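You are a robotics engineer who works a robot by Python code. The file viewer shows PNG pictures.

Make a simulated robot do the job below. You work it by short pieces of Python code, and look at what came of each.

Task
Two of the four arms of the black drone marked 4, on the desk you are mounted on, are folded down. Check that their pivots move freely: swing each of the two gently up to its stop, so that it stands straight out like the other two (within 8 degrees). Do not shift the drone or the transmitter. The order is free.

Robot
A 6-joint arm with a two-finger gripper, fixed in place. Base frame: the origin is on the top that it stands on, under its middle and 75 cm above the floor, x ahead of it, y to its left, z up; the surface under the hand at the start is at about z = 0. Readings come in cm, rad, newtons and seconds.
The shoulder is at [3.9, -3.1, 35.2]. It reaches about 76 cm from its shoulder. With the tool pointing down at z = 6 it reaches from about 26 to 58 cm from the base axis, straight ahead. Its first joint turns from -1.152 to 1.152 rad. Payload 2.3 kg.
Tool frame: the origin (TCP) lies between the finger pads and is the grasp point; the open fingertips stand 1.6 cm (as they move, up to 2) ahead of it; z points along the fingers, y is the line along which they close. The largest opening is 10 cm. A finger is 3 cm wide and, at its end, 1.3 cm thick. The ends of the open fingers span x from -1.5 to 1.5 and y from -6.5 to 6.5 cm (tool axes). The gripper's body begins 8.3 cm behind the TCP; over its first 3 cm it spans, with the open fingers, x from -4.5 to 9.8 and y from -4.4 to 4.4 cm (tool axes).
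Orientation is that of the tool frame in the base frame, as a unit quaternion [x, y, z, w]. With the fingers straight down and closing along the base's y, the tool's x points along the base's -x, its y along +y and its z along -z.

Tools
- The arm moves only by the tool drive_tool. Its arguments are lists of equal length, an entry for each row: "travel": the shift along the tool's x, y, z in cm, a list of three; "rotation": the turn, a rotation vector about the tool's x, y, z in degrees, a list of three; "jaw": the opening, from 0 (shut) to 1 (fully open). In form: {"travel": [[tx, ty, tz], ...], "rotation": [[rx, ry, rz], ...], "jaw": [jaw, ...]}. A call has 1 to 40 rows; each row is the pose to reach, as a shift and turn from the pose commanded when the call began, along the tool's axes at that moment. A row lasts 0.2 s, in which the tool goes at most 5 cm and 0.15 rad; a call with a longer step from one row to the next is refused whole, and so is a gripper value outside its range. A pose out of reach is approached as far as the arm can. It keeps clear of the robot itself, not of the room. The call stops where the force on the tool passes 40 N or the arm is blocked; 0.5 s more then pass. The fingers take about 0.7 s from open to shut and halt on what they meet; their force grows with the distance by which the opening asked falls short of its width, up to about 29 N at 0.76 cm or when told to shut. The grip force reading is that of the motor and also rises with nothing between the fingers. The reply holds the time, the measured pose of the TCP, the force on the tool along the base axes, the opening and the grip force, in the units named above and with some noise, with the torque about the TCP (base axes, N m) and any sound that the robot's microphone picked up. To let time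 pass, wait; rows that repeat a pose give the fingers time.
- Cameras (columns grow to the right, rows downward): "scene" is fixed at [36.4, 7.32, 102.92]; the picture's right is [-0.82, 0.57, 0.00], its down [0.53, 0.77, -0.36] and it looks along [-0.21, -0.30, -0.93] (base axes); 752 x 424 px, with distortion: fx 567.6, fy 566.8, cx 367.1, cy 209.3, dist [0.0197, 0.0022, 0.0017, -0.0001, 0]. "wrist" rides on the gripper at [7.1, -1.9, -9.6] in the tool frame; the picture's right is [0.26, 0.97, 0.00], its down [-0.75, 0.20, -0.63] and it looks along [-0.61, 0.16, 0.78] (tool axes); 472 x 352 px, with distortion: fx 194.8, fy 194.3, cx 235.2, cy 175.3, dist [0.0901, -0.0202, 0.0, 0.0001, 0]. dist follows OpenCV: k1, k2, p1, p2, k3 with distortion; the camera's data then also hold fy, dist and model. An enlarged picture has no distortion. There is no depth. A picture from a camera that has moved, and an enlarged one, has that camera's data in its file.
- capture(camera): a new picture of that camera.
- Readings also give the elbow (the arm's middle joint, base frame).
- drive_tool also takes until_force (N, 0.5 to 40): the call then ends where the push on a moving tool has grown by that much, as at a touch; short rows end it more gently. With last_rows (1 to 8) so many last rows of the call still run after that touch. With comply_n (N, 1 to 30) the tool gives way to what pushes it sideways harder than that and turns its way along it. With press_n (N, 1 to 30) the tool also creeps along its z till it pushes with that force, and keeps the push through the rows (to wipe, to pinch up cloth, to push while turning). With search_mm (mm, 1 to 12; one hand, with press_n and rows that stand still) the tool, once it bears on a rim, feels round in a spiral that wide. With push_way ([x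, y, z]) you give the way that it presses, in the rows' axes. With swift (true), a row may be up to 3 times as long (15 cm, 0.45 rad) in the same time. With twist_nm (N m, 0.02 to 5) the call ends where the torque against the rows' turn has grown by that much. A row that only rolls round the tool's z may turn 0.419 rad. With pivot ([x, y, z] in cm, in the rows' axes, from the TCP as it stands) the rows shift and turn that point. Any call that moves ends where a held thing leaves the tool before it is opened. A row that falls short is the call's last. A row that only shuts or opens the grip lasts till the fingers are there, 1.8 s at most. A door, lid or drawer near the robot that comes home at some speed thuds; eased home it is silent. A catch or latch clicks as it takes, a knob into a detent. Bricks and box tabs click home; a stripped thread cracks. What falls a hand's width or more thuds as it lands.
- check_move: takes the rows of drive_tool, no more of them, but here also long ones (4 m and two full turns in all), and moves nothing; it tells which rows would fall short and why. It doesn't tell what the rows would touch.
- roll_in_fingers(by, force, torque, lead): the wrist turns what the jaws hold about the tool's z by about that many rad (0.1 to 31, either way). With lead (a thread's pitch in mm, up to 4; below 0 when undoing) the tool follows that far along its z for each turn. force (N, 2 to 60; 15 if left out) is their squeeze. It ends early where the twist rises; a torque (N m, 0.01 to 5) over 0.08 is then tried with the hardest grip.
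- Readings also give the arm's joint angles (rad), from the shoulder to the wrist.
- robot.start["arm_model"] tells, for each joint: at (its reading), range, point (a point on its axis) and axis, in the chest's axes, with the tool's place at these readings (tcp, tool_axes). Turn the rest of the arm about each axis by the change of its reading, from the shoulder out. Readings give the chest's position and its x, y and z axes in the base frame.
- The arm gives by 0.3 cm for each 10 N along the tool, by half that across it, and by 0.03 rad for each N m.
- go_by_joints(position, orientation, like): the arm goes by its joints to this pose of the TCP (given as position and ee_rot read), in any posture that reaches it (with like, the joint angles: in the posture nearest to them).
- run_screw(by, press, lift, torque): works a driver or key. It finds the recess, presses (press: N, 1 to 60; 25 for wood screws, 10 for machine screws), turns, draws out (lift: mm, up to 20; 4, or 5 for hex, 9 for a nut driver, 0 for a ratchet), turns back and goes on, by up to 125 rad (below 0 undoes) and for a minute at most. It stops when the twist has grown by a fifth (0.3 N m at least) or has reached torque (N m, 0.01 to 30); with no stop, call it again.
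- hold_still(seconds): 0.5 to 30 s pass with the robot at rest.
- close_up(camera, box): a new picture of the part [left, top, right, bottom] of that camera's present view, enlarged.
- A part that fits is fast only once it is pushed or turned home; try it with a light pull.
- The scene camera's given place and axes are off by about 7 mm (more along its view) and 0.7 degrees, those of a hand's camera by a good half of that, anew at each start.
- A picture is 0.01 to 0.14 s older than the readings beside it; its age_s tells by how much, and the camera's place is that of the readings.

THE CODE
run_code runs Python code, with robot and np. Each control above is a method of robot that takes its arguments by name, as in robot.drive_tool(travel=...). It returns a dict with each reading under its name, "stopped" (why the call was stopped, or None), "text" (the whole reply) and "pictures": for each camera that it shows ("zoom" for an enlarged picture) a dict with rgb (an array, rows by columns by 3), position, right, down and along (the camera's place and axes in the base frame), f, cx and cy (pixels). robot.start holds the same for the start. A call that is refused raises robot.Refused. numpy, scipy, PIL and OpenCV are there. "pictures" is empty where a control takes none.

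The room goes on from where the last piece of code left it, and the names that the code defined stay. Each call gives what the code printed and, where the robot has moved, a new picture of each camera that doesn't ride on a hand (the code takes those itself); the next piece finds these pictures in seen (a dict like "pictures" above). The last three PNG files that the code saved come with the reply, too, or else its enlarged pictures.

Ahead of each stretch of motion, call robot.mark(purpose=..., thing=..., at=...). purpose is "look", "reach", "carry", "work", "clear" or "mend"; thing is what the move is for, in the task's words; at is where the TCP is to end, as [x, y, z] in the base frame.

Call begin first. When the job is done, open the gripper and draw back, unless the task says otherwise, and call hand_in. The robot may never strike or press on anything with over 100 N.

Request:
begin()

```text
The code runs in /workdir/runs/start0.
time_s: 0.0
position: [28.55, -22.19, 39.05]
ee_rot: [-0.001, 1.0, 0.0, 0.0]
wrist_force: [-0.2, -0.5, -0.5]
moment: [-0.05, -0.02, 0.01]
opening: 10.01
gripper_force: 0.1
joint angles: [0.661, 0.15, 0.0, 1.688, 0.0, 1.304, -0.661]
elbow: [9.77, -7.16, 64.22]
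chest position: [-0.01, -0.04, 35.18]
chest axes: [[1.0, 0.0, 0.0], [0.0, 1.0, 0.0], [0.0, 0.0, 1.0]]
at 0 s; pictures: scene
```

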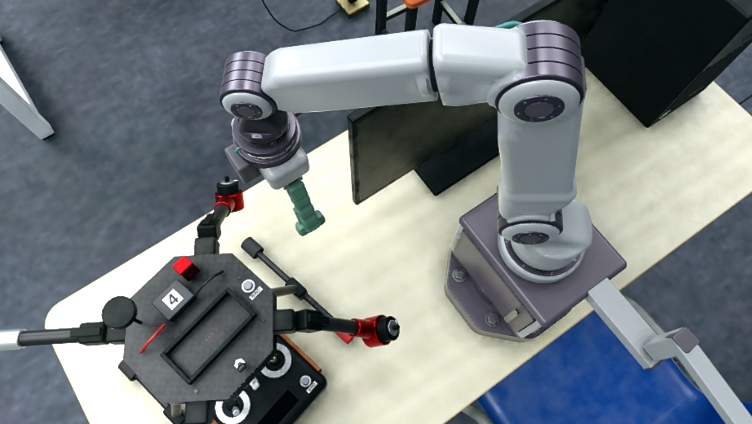

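```python
from PIL import Image
import cv2, json
print({k:v for k,v in robot.start.items() if k not in('pictures',)})
s=robot.capture(camera='scene'); 
w=robot.capture(camera='wrist')
print(w['text'])
for k,v in w['pictures']['wrist'].items():
    if k!='rgb': print(k,v)
for k,v in s['pictures']['scene'].items():
    if k!='rgb': print(k,v)
Image.fromarray(w['pictures']['wrist']['rgb']).resize((1416,1056),Image.LANCZOS).save('w.png')
z=robot.close_up(camera='scene',box=[0,150,420,424])
Image.fromarray(z['pictures']['zoom']['rgb']).save('z.png')
print(z['pictures']['zoom']['rgb'].shape)
```

```text
{'stopped': None, 'text': 'time_s: 0.0\nposition: [28.55, -22.19, 39.05]\nee_rot: [-0.001, 1.0, 0.0, 0.0]\nwrist_force: [-0.2, -0.5, -0.5]\nmoment: [-0.05, -0.02, 0.01]\nopening: 10.01\ngripper_force: 0.1\njoint angles: [0.661, 0.15, 0.0, 1.688, 0.0, 1.304, -0.661]\nelbow: [9.77, -7.16, 64.22]\nchest position: [-0.01, -0.04, 35.18]\nchest axes: [[1.0, 0.0, 0.0], [0.0, 1.0, 0.0], [0.0, 0.0, 1.0]]', 'time_s': 0.0, 'position': [28.55, -22.19, 39.05], 'ee_rot': [-0.001, 1.0, 0.0, 0.0], 'wrist_force': [-0.2, -0.5, -0.5], 'moment': [-0.05, -0.02, 0.01], 'opening': 10.01, 'gripper_force': 0.1, 'joint angles': [0.661, 0.15, 0.0, 1.688, 0.0, 1.304, -0.661], 'elbow': [9.77, -7.16, 64.22], 'chest position': [-0.01, -0.04, 35.18], 'chest axes': [[1.0, 0.0, 0.0], [0.0, 1.0, 0.0], [0.0, 0.0, 1.0]], 'arm_model': {'at': [0.66131, 0.14992, 0.0, 1.68808, 0.0, 1.30376, -0.66131], 'range': [[-1.11701, 1.11701], [-1.46608, 2.05949], [0.0, 0.0], [0.03491, 2.56563], [-2.86234, 2.86234], [-2.00713, 2.00713], [-3.00197, 3.00197]], 'point': [[0.0, 0.0, -11.2], [3.95, -3.07, 0.0], [5.0, -3.89, 8.81], [9.48, -7.38, 28.98], [15.94, -12.41, 29.44], [28.52, -22.19, 25.08], [28.52, -22.19, 18.78]], 'axis': [[0.0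, 0.0, -1.0], [0.6142, 0.7892, 0.0], [0.0, 0.0, 0.0], [0.6142, 0.7892, 0.0], [0.7612, -0.5924, -0.2639], [0.6142, 0.7892, -0.0001], [-0.0001, 0.0, -1.0]], 'slides': [False, False, False, False, False, False, False], 'tcp': [28.52, -22.19, 3.78], 'tool_axes': [[-1.0, 0.0, 0.0001], [0.0, 1.0, 0.0], [-0.0001, 0.0, -1.0]]}}
taken
position [ 21.44 -24.15  48.58]
right [-2.588e-01  9.660e-01  8.000e-04]
down [0.7502 0.2004 0.63  ]
along [ 0.6084  0.1637 -0.7766]
f 194.8
cx 235.2
cy 175.3
fy 194.3
dist [ 0.0901 -0.0202  0.      0.0001  0.    ]
model radial
age_s 0.106
position [ 36.4    7.32 102.92]
right [-0.8208  0.5712  0.    ]
down [ 0.5324  0.7651 -0.3622]
along [-0.2069 -0.2973 -0.9321]
f 567.6
cx 367.1
cy 209.3
fy 566.8
dist [ 0.0197  0.0022  0.0017 -0.0001  0.    ]
model radial
age_s 0.099
(421, 752, 3)
at 0 s; pictures: w.png, z.png
```

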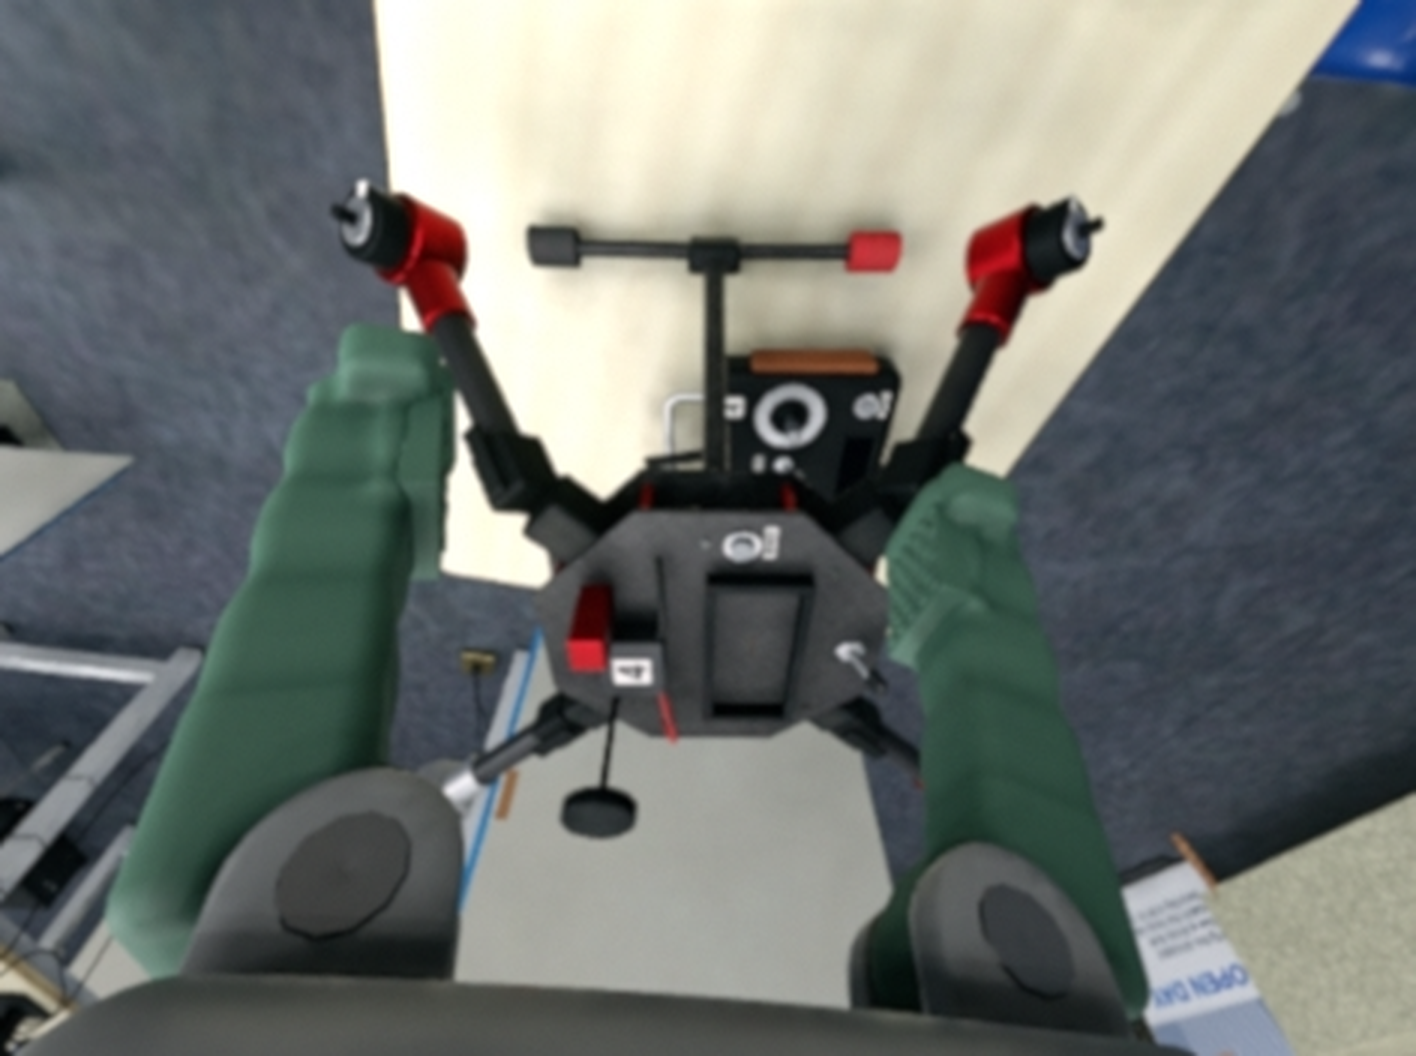

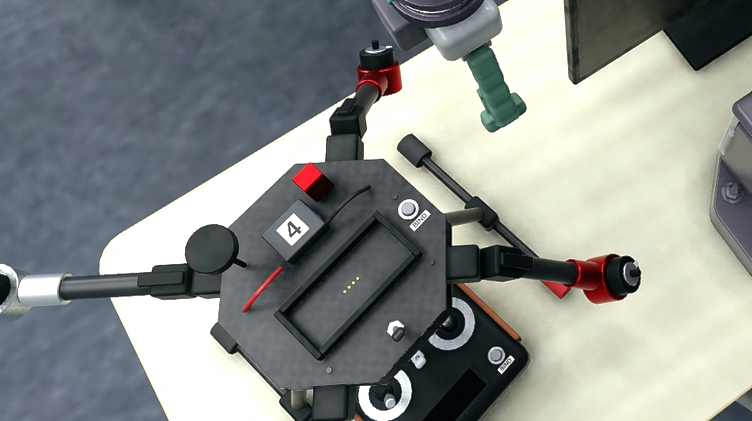

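```python
S0=s['pictures']['scene']; W0=w['pictures']['wrist']
Z={}
def zoom(cam,box,name):
    z=robot.close_up(camera=cam,box=box)['pictures']['zoom']
    Z[name]=z
    Image.fromarray(z['rgb']).save(name+'.png')
    print(name,z['rgb'].shape,{k:v for k,v in z.items() if k!='rgb'})
    return z
zoom('scene',[265,280,415,365],'sA')
zoom('scene',[140,170,300,270],'sB')
zoom('scene',[0,285,160,375],'sC')
```

```text
sA (421, 752, 3) {'position': array([ 36.4 ,   7.32, 102.92]), 'right': array([-0.8208,  0.5712,  0.    ]), 'down': array([ 0.5324,  0.7651, -0.3622]), 'along': array([-0.2069, -0.2973, -0.9321]), 'f': 2815.2, 'cx': 510.1, 'cy': -350.5, 'age_s': 0.099}
sB (421, 752, 3) {'position': array([ 36.4 ,   7.32, 102.92]), 'right': array([-0.8208,  0.5712,  0.    ]), 'down': array([ 0.5324,  0.7651, -0.3622]), 'along': array([-0.2069, -0.2973, -0.9321]), 'f': 2385.0, 'cx': 992.5, 'cy': 165.4, 'age_s': 0.099}
sC (421, 752, 3) {'position': array([ 36.4 ,   7.32, 102.92]), 'right': array([-0.8208,  0.5712,  0.    ]), 'down': array([ 0.5324,  0.7651, -0.3622]), 'along': array([-0.2069, -0.2973, -0.9321]), 'f': 2649.9, 'cx': 1705.5, 'cy': -348.9, 'age_s': 0.099}
at 0 s; pictures: sA.png, sB.png, sC.png
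```

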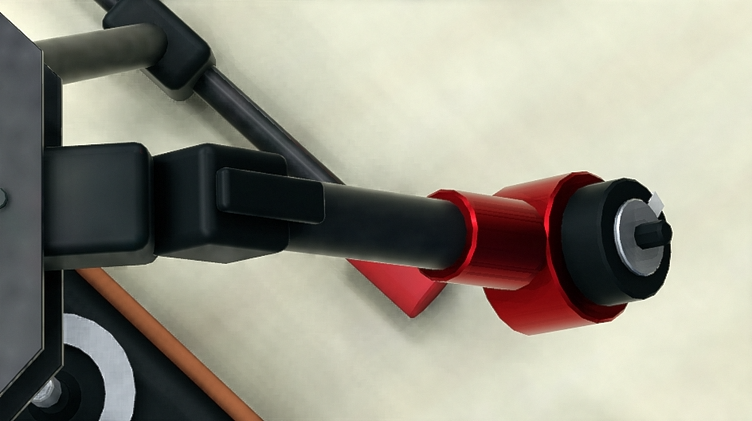

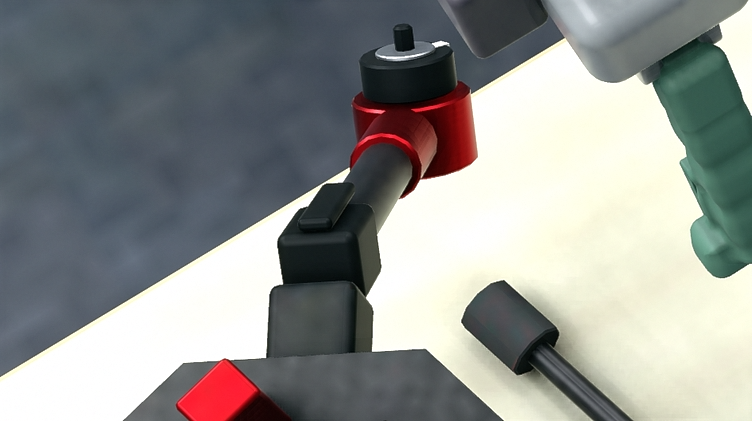

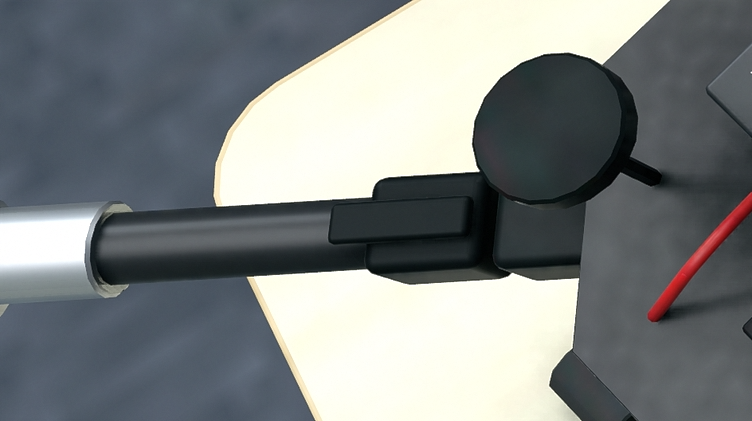

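```python
zoom('wrist',[260,50,400,200],'wA')
zoom('wrist',[90,50,230,200],'wB')
zoom('wrist',[130,140,330,290],'wC')
```

```text
wA (351, 472, 3) {'position': array([ 21.44, -24.15,  48.58]), 'right': array([-2.588e-01,  9.660e-01,  8.000e-04]), 'down': array([0.7502, 0.2004, 0.63  ]), 'along': array([ 0.6084,  0.1637, -0.7766]), 'f': 467.1, 'cx': 19.1, 'cy': 291.5, 'age_s': 0.106}
wB (351, 472, 3) {'position': array([ 21.44, -24.15,  48.58]), 'right': array([-2.588e-01,  9.660e-01,  8.000e-04]), 'down': array([0.7502, 0.2004, 0.63  ]), 'along': array([ 0.6084,  0.1637, -0.7766]), 'f': 466.6, 'cx': 408.9, 'cy': 291.5, 'age_s': 0.106}
wC (351, 472, 3) {'position': array([ 21.44, -24.15,  48.58]), 'right': array([-2.588e-01,  9.660e-01,  8.000e-04]), 'down': array([0.7502, 0.2004, 0.63  ]), 'along': array([ 0.6084,  0.1637, -0.7766]), 'f': 464.2, 'cx': 247.6, 'cy': 84.0, 'age_s': 0.106}
at 0 s; pictures: wA.png, wB.png, wC.png
```

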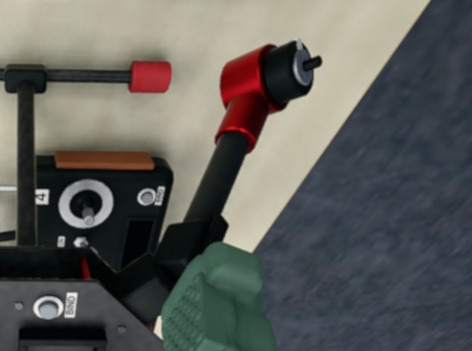

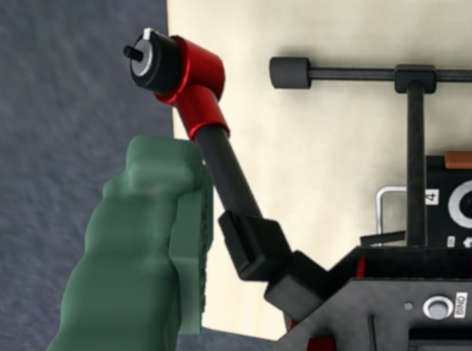

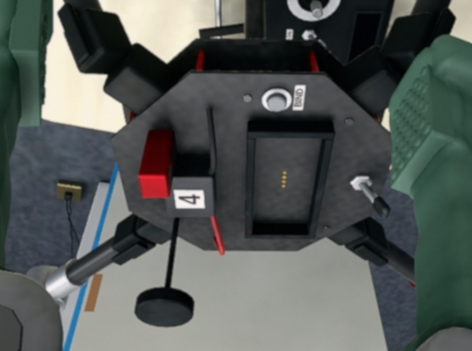

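```python
def ray(p,u,v):
    if 'dist' in p and p['dist'] is not None:
        K=np.array([[p['f'],0,p['cx']],[0,p.get('fy',p['f']),p['cy']],[0,0,1]])
        x,y=cv2.undistortPoints(np.array([[[u,v]]],float),K,np.array(p['dist'],float))[0,0]
    else:
        x=(u-p['cx'])/p['f']; y=(v-p['cy'])/p['f']
    d=np.array(p['right'])*x+np.array(p['down'])*y+np.array(p['along'])
    return np.array(p['position'],float),d/np.linalg.norm(d)
def tri(*rs):
    A=np.zeros((3,3));b=np.zeros(3)
    for o,d in rs:
        M=np.eye(3)-np.outer(d,d);A+=M;b+=M@o
    X=np.linalg.solve(A,b)
    return X,[round(float(np.linalg.norm(np.cross(X-o,d))),2) for o,d in rs]
def proj(p,X):
    X=np.atleast_2d(X)-np.array(p['position'])
    x=X@p['right'];y=X@p['down'];zz=X@p['along']
    x=x/zz;y=y/zz
    if 'dist' in p and p['dist'] is not None:
        k1,k2,p1,p2,k3=p['dist'];r2=x*x+y*y;f=1+k1*r2+k2*r2**2+k3*r2**3
        x,y=x*f+2*p1*x*y+p2*(r2+2*x*x),y*f+p1*(r2+2*y*y)+2*p2*x*y
    return np.c_[p['f']*x+p['cx'],p.get('fy',p['f'])*y+p['cy']]
def atz(r,z):
    o,d=r; return o+d*(z-o[2])/d[2]
def big(name,k=3):
    im=Image.fromarray(Z[name]['rgb']); im=im.resize((im.width*k,im.height*k),Image.LANCZOS)
    a=np.array(im).astype(float)/255
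    Image.fromarray((a**0.6*255).astype(np.uint8)).save(name+'_b.png')
zoom('wrist',[275,55,375,175],'wA2');
zoom('wrist',[100,55,215,195],'wB2');
zoom('wrist',[170,150,310,260],'wC2');
for n in ['wA2','wB2','wC2']: big(n)
```

```text
wA2 (351, 472, 3) {'position': array([ 21.44, -24.15,  48.58]), 'right': array([-2.588e-01,  9.660e-01,  8.000e-04]), 'down': array([0.7502, 0.2004, 0.63  ]), 'along': array([ 0.6084,  0.1637, -0.7766]), 'f': 586.5, 'cx': -24.8, 'cy': 351.7, 'age_s': 0.106}
wB2 (351, 472, 3) {'position': array([ 21.44, -24.15,  48.58]), 'right': array([-2.588e-01,  9.660e-01,  8.000e-04]), 'down': array([0.7502, 0.2004, 0.63  ]), 'along': array([ 0.6084,  0.1637, -0.7766]), 'f': 499.6, 'cx': 428.2, 'cy': 300.1, 'age_s': 0.106}
wC2 (351, 472, 3) {'position': array([ 21.44, -24.15,  48.58]), 'right': array([-2.588e-01,  9.660e-01,  8.000e-04]), 'down': array([0.7502, 0.2004, 0.63  ]), 'along': array([ 0.6084,  0.1637, -0.7766]), 'f': 627.4, 'cx': 220.9, 'cy': 81.5, 'age_s': 0.106}
at 0 s; pictures: wA2_b.png, wB2_b.png, wC2_b.png
```

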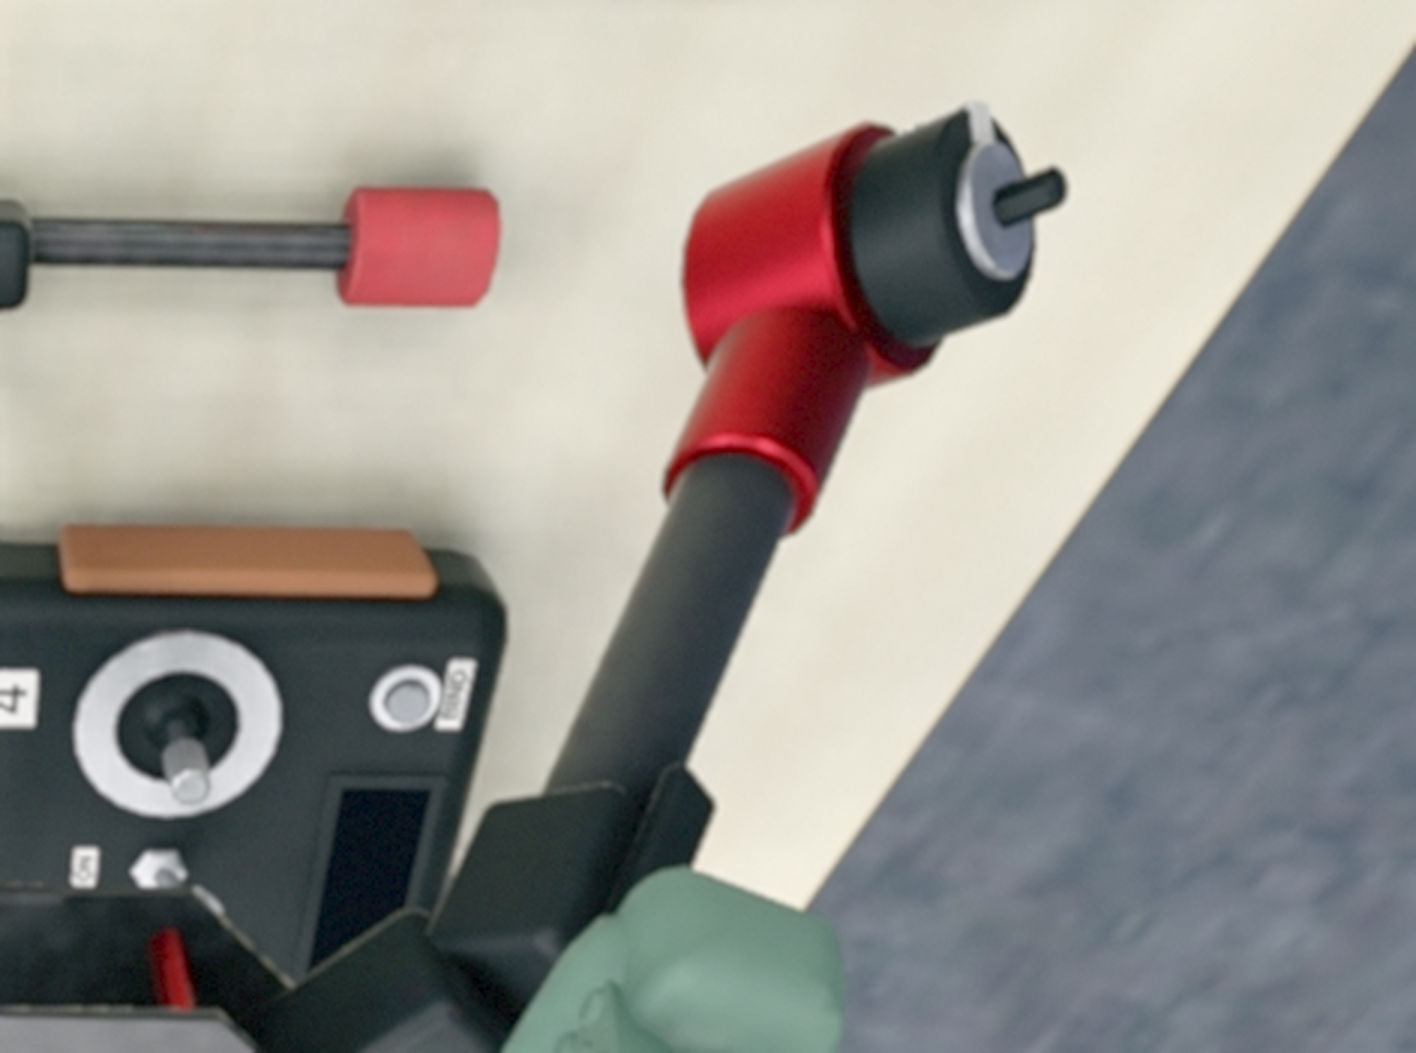

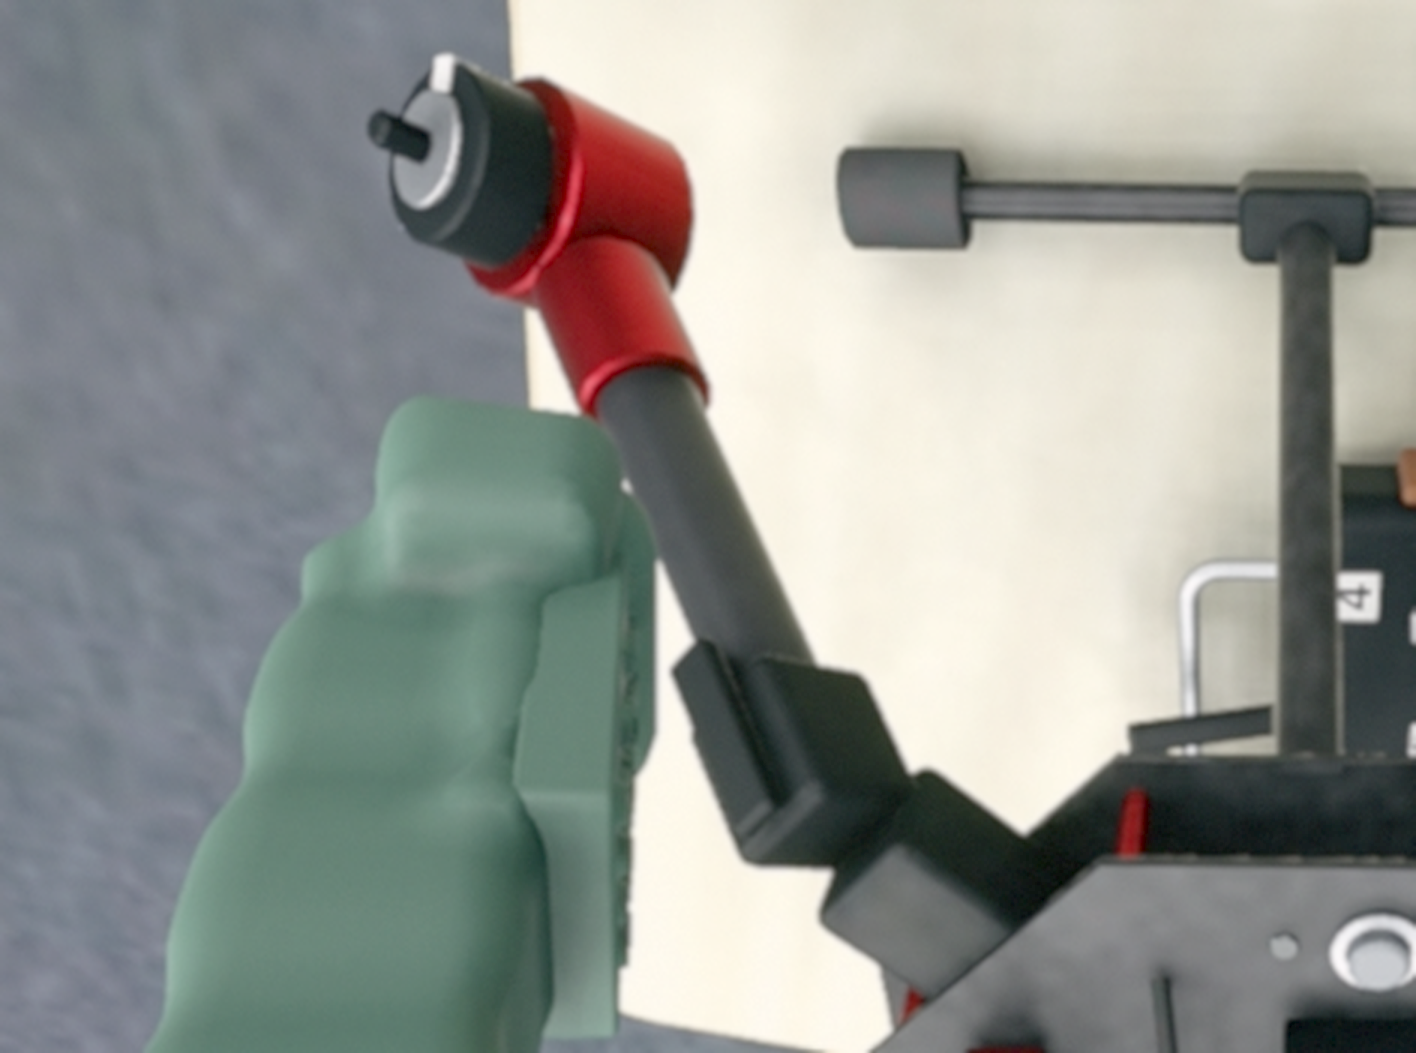

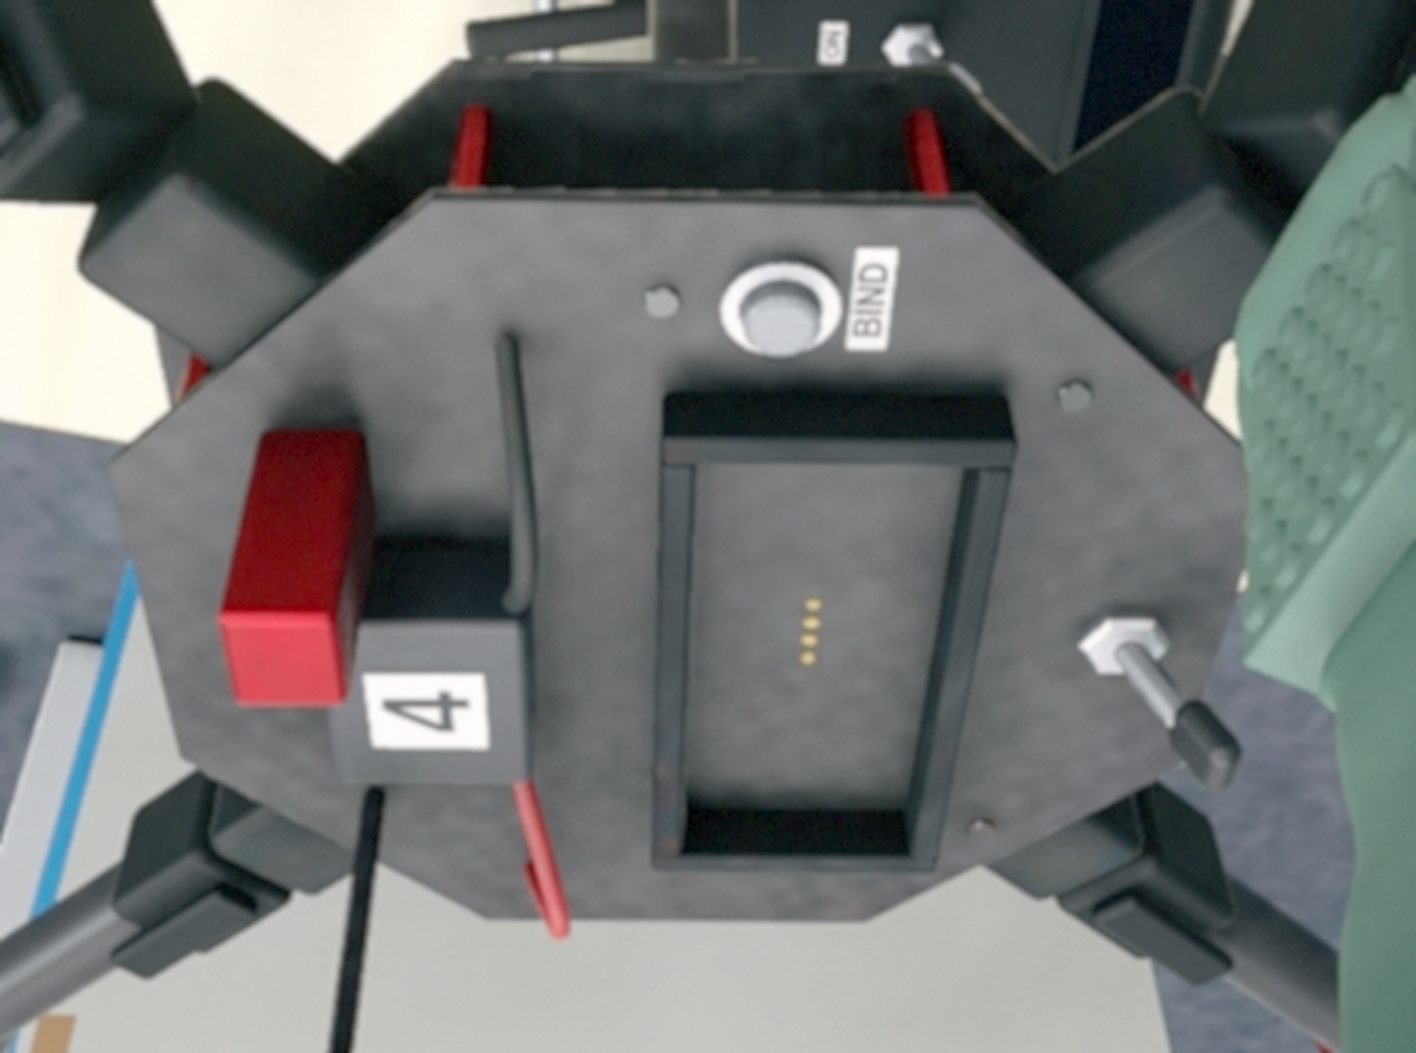

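```python
zoom('scene',[110,245,290,410],'sD'); big('sD',2)
big('sA',2); big('sB',2)
```

```text
sD (421, 752, 3) {'position': array([ 36.4 ,   7.32, 102.92]), 'right': array([-0.8208,  0.5712,  0.    ]), 'down': array([ 0.5324,  0.7651, -0.3622]), 'along': array([-0.2069, -0.2973, -0.9321]), 'f': 1450.1, 'cx': 800.9, 'cy': -90.5, 'age_s': 0.099}
at 0 s; pictures: sD_b.png, sA_b.png, sB_b.png
```

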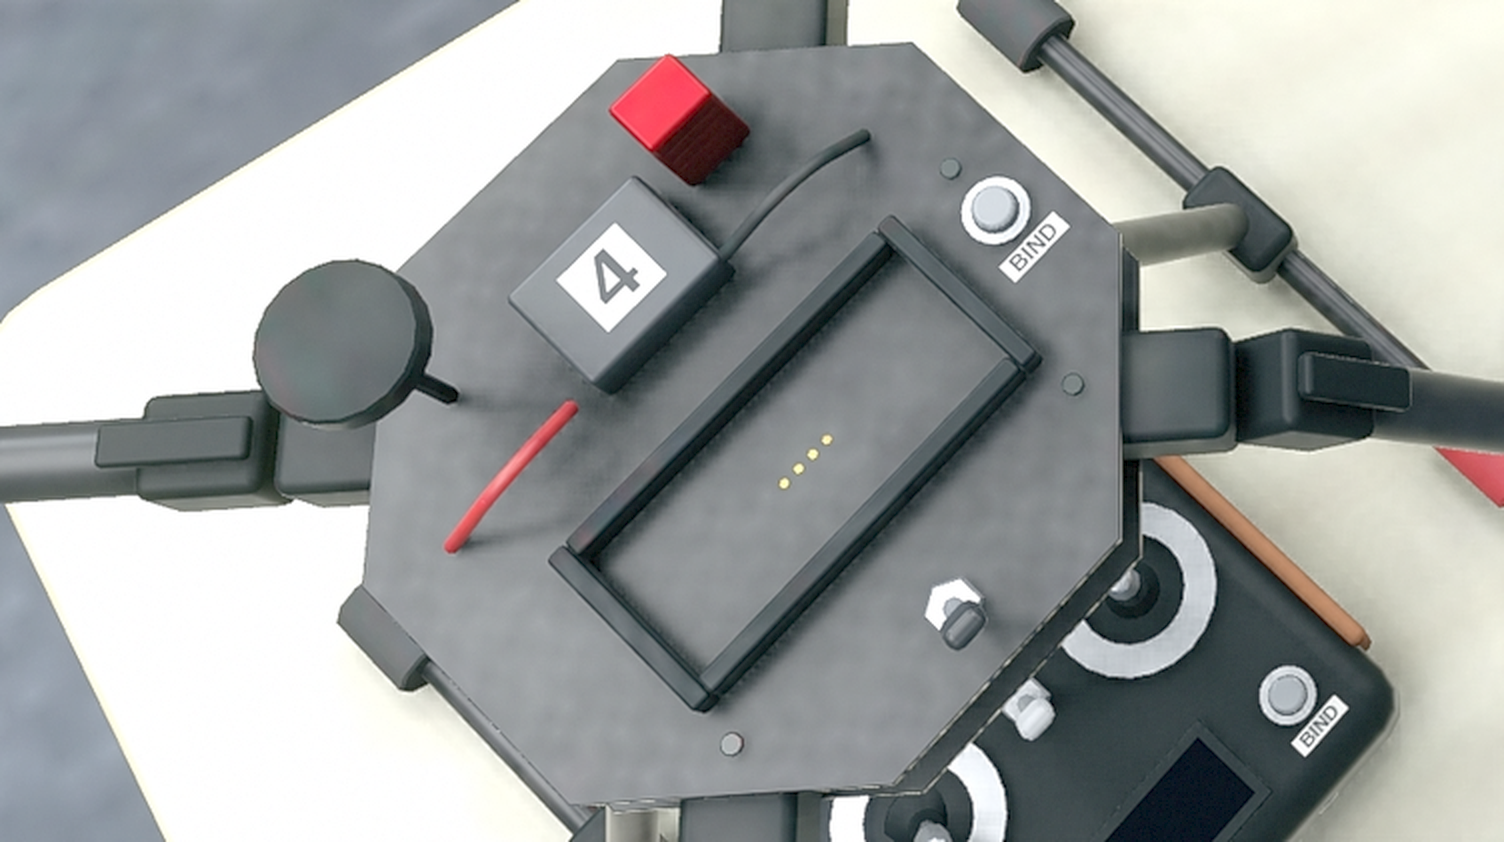

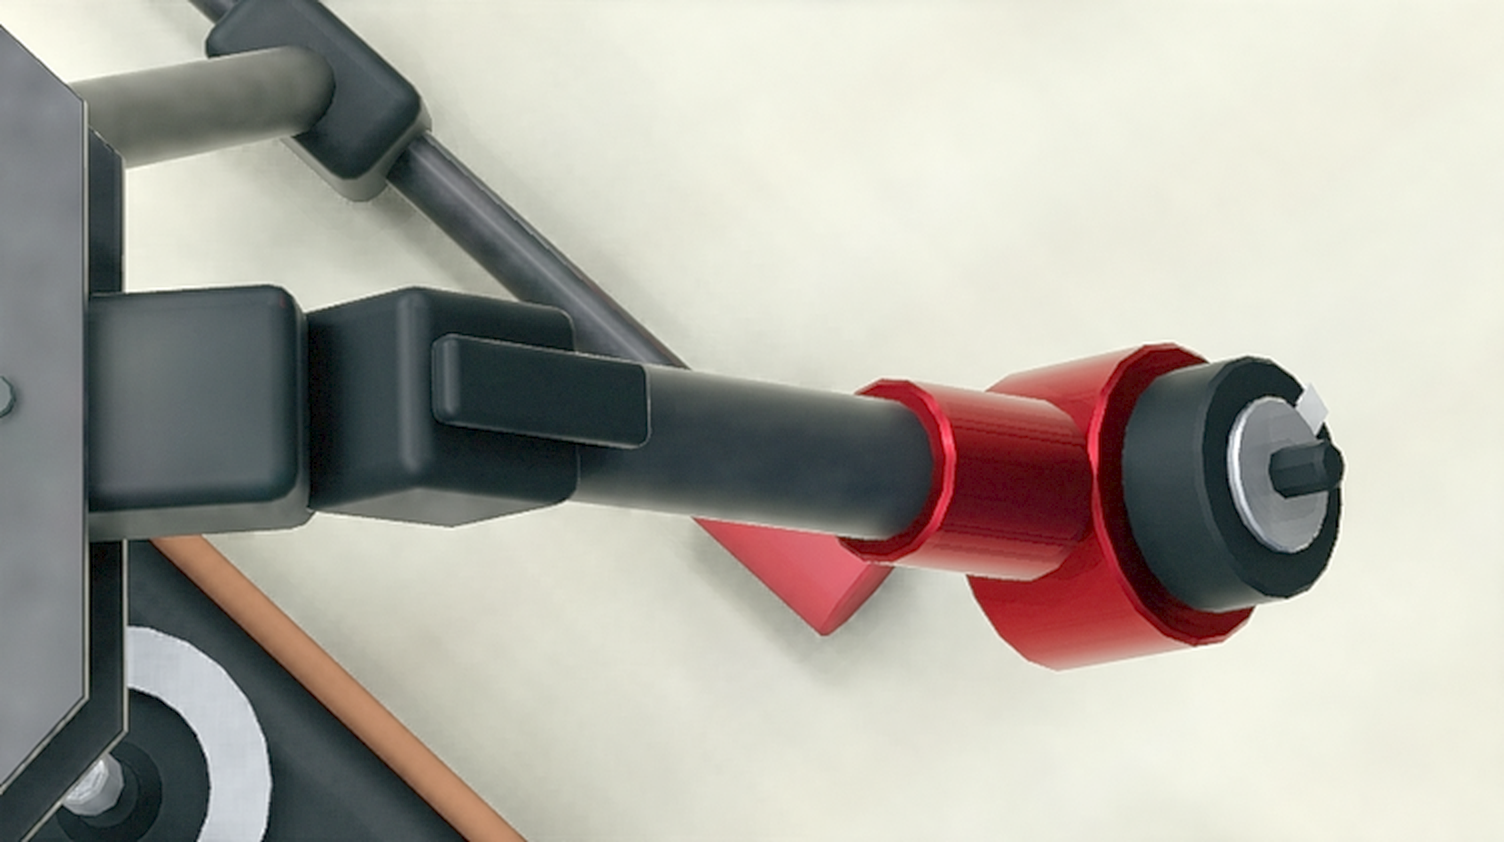

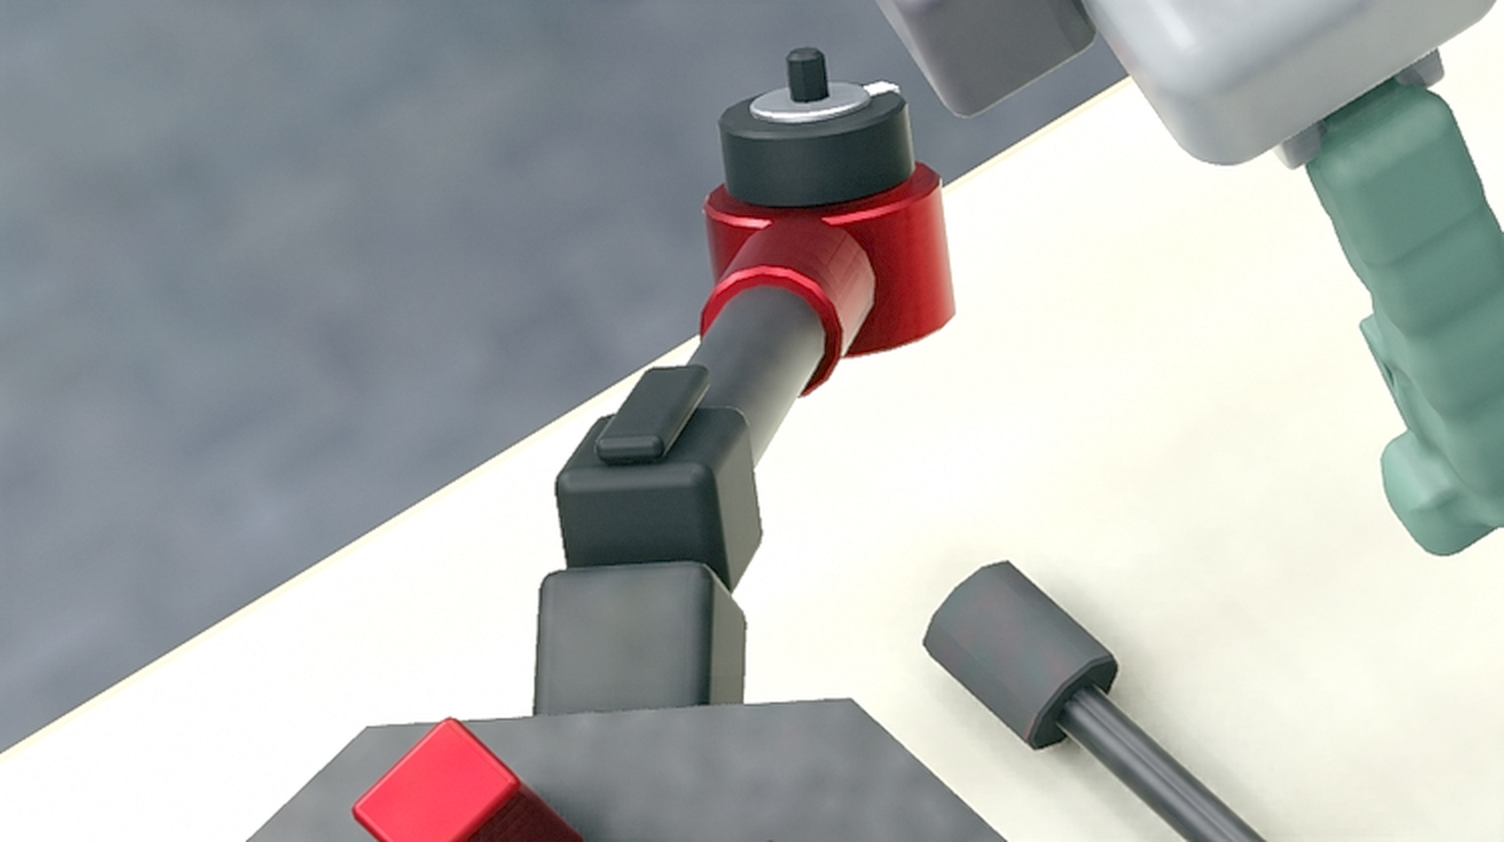

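```python
def R(name,U,V,k): return ray(Z[name],(U+.5)/k-.5,(V+.5)/k-.5)
pairs={
'bind':(('sD',994,209,2),('wC2',780,320,3)),
'screw1':(('sD',950,168,2),('wC2',661,302,3)),
'screw2':(('sD',1072,384,2),('wC2',1075,397,3)),
'screw3':(('sD',731,744,2),('wC2',980,827,3)),
'pin1':(('sD',826,439,2),('wC2',814,605,3)),
'pin4':(('sD',784,484,2),('wC2',808,658,3)),
'c1':(('sD',913,43,2),('wC2',433,197,3)),
'c2':(('sD',1120,235,2),('wC2',975,206,3)),
'c0':(('sD',617,60,2),('wC2',111,463,3)),
'c3':(('sD',1119,541,2),('wC2',1256,462,3)),
'c5':(('sD',585,803,2),('wC2',868,919,3)),
'c6':(('sD',362,586,2),('wC2',487,917,3)),
'label':(('sD',611,277,2),('wC2',427,711,3)),
'redtop':(('sD',661,103,2),('wC2',285,658,3)),
'Atip':(('sA',1329,465,2),('wA2',1052,188,3)),
'Abase':(('sA',1283,474,2),('wA2',1004,209,3)),
'Awhite':(('sA',1319,396,2),('wA2',975,106,3)),
'Btip':(('sB',806,54,2),('wB2',381,129,3)),
'Bbase':(('sB',810,97,2),('wB2',421,146,3)),
'Bwhite':(('sB',890,86,2),('wB2',445,57,3)),
'txbind':(('sD',1289,693,2),('wA2',408,703,3)),
'Blatchtip':(('sB',678,368,2),('wB2',688,660,3)),
'Blatchback':(('sB',631,440,2),('wB2',755,822,3)),
'Alatchtip':(('sA',646,406,2),('wA2',697,785,3)),
}
P={}
for k,(a,b) in pairs.items():
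    X,e=tri(R(*a),R(*b));P[k]=X;print(k,X.round(2),e)
```

```text
bind [ 39.38 -17.28  26.7 ] [0.2, 0.2]
screw1 [ 39.79 -19.06  26.35] [0.21, 0.21]
screw2 [ 40.07 -12.09  26.35] [0.14, 0.14]
screw3 [51.79 -9.24 26.32] [0.13, 0.13]
pin1 [ 46.1  -14.58  26.32] [0.16, 0.16]
pin4 [ 47.57 -14.2   26.29] [0.17, 0.17]
c1 [ 38.85 -22.83  26.12] [0.23, 0.23]
c2 [ 36.99 -14.91  26.02] [0.19, 0.19]
c0 [ 45.72 -27.01  26.26] [0.22, 0.22]
c3 [41.24 -8.08 25.67] [0.18, 0.18]
c5 [ 55.56 -10.21  26.26] [0.26, 0.26]
c6 [ 57.73 -18.17  26.23] [0.17, 0.17]
label [ 48.4  -20.97  28.19] [0.21, 0.21]
redtop [ 44.87 -23.56  30.28] [0.25, 0.25]
Atip [23.81 -2.21 13.64] [0.03, 0.03]
Abase [24.4  -2.56 13.17] [0.06, 0.06]
Awhite [23.07 -3.4  11.86] [0.01, 0.01]
Btip [ 33.05 -39.96  14.46] [0.34, 0.34]
Bbase [ 33.45 -39.54  13.63] [0.37, 0.37]
Bwhite [ 31.93 -39.49  12.3 ] [0.37, 0.37]
txbind [40.48 -4.95  3.99] [0.09, 0.09]
Blatchtip [ 38.37 -31.2   23.18] [0.29, 0.29]
Blatchback [ 39.61 -29.12  26.07] [0.29, 0.29]
Alatchtip [32.66 -7.54 22.56] [0.09, 0.09]
at 0 s; pictures: none, as the robot has not moved
```

```python
big('sC',2)
zoom('wrist',[140,215,220,275],'wE'); big('wE',3)
zoom('scene',[200,40,540,250],'sM'); big('sM',2)
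for uv in [(415,170),(436,195),(499,155)]:
    print(uv,atz(ray(S0,*uv),1).round(1))
for zz in (0,5,10,15): print(zz,atz(ray(S0,354,204),zz).round(1))
for zz in (25,30,35,40,45): print(zz,atz(ray(S0,349,116),zz).round(1))
```

```text
wE (351, 472, 3) {'position': array([ 21.44, -24.15,  48.58]), 'right': array([-2.588e-01,  9.660e-01,  8.000e-04]), 'down': array([0.7502, 0.2004, 0.63  ]), 'along': array([ 0.6084,  0.1637, -0.7766]), 'f': 1160.7, 'cx': 557.7, 'cy': -232.0, 'age_s': 0.106}
sM (421, 752, 3) {'position': array([ 36.4 ,   7.32, 102.92]), 'right': array([-0.8208,  0.5712,  0.    ]), 'down': array([ 0.5324,  0.7651, -0.3622]), 'along': array([-0.2069, -0.2973, -0.9321]), 'f': 1135.2, 'cx': 370.1, 'cy': 338.9, 'age_s': 0.099}
(415, 170) [  1.2 -26.6   1. ]
(436, 195) [  1.1 -20.    1. ]
(499, 155) [-14.5 -19.7   1. ]
0 [ 15.  -27.9   0. ]
5 [ 16.1 -26.2   5. ]
10 [ 17.1 -24.5  10. ]
15 [ 18.1 -22.8  15. ]
25 [ 12.4 -32.1  25. ]
30 [ 14.  -29.6  30. ]
35 [ 15.5 -27.   35. ]
40 [ 17.  -24.5  40. ]
45 [ 18.6 -22.   45. ]
at 0 s; pictures: wE_b.png, sM.png, sM_b.png
```

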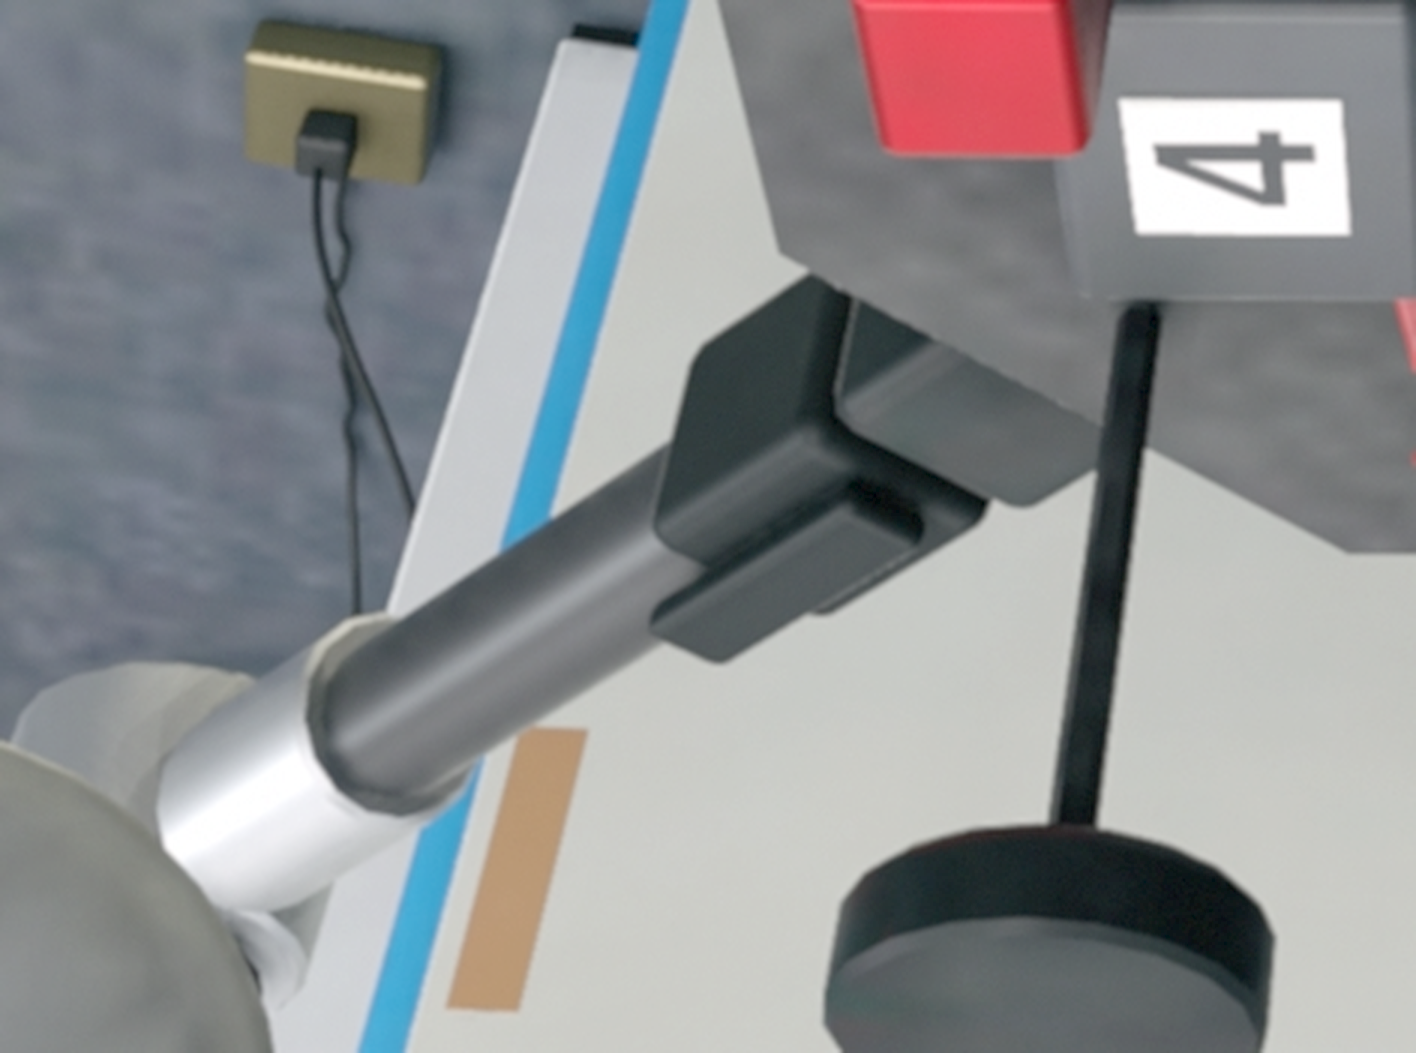

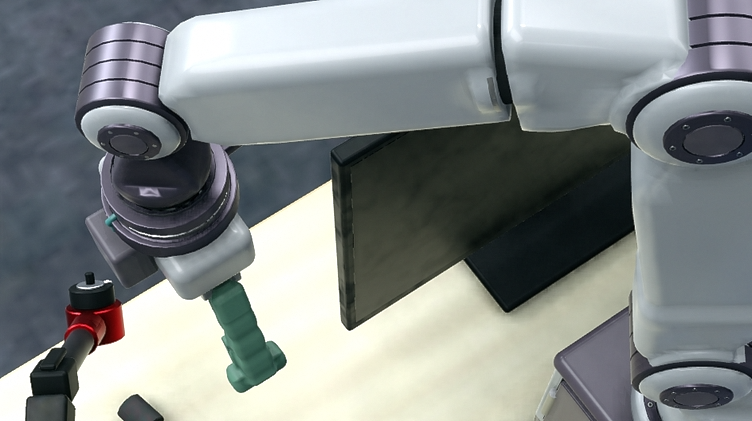

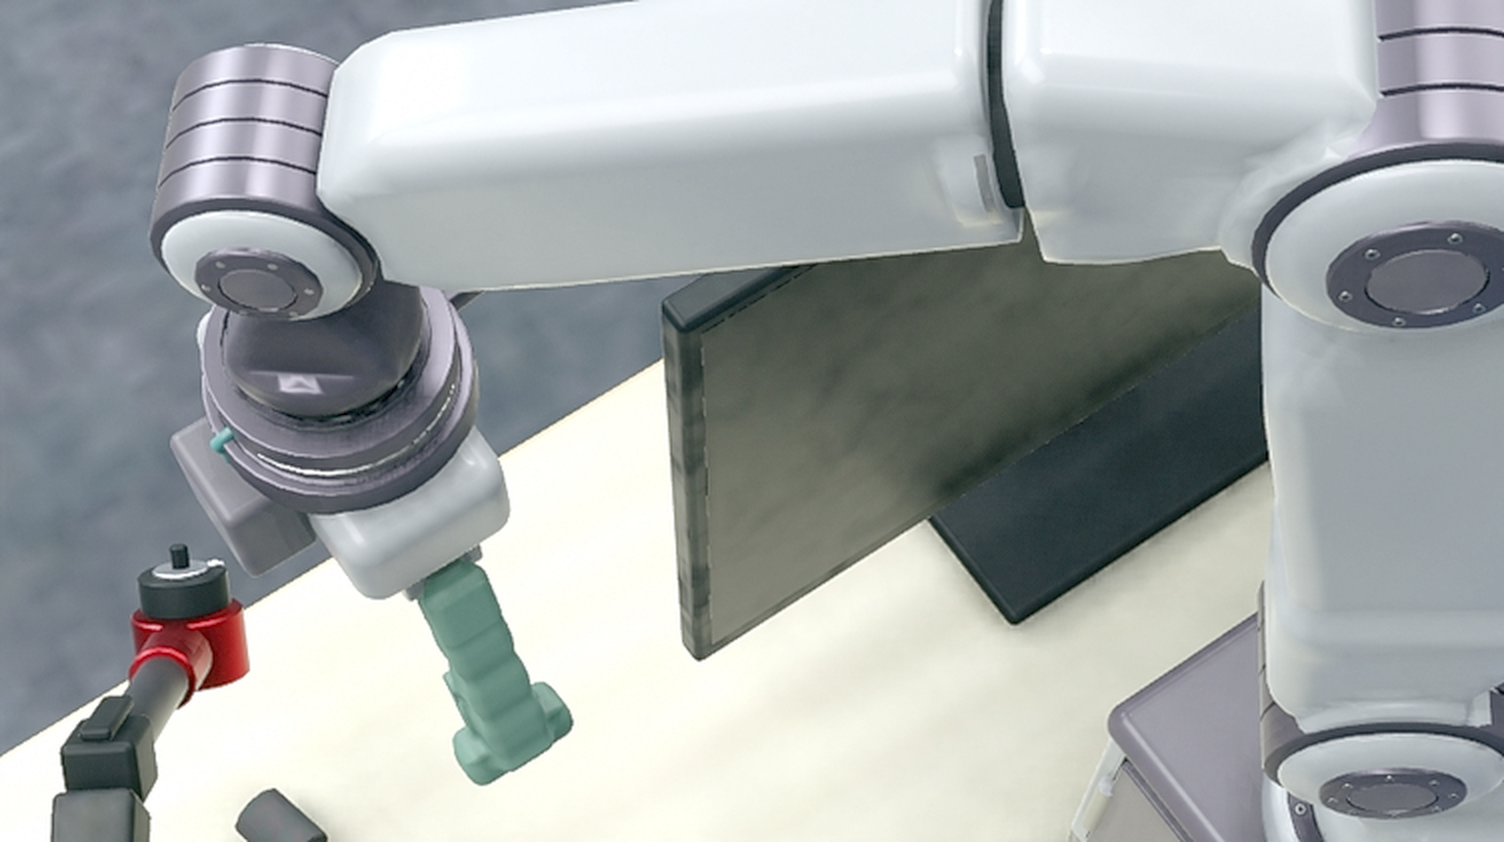

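```python
zoom('scene',[0,300,130,370],'sC2'); big('sC2',2)
zoom('scene',[130,370,255,424],'sF'); big('sF',2)
zoom('wrist',[250,215,330,275],'wF'); big('wF',3)
```

```text
sC2 (421, 752, 3) {'position': array([ 36.4 ,   7.32, 102.92]), 'right': array([-0.8208,  0.5712,  0.    ]), 'down': array([ 0.5324,  0.7651, -0.3622]), 'along': array([-0.2069, -0.2973, -0.9321]), 'f': 3336.4, 'cx': 2136.8, 'cy': -522.2, 'age_s': 0.099}
sF (421, 752, 3) {'position': array([ 36.4 ,   7.32, 102.92]), 'right': array([-0.8208,  0.5712,  0.    ]), 'down': array([ 0.5324,  0.7651, -0.3622]), 'along': array([-0.2069, -0.2973, -0.9321]), 'f': 3439.1, 'cx': 1427.5, 'cy': -881.3, 'age_s': 0.099}
wF (351, 472, 3) {'position': array([ 21.44, -24.15,  48.58]), 'right': array([-2.588e-01,  9.660e-01,  8.000e-04]), 'down': array([0.7502, 0.2004, 0.63  ]), 'along': array([ 0.6084,  0.1637, -0.7766]), 'f': 1160.7, 'cx': -83.6, 'cy': -232.0, 'age_s': 0.106}
at 0 s; pictures: sF_b.png, wF.png, wF_b.png
```

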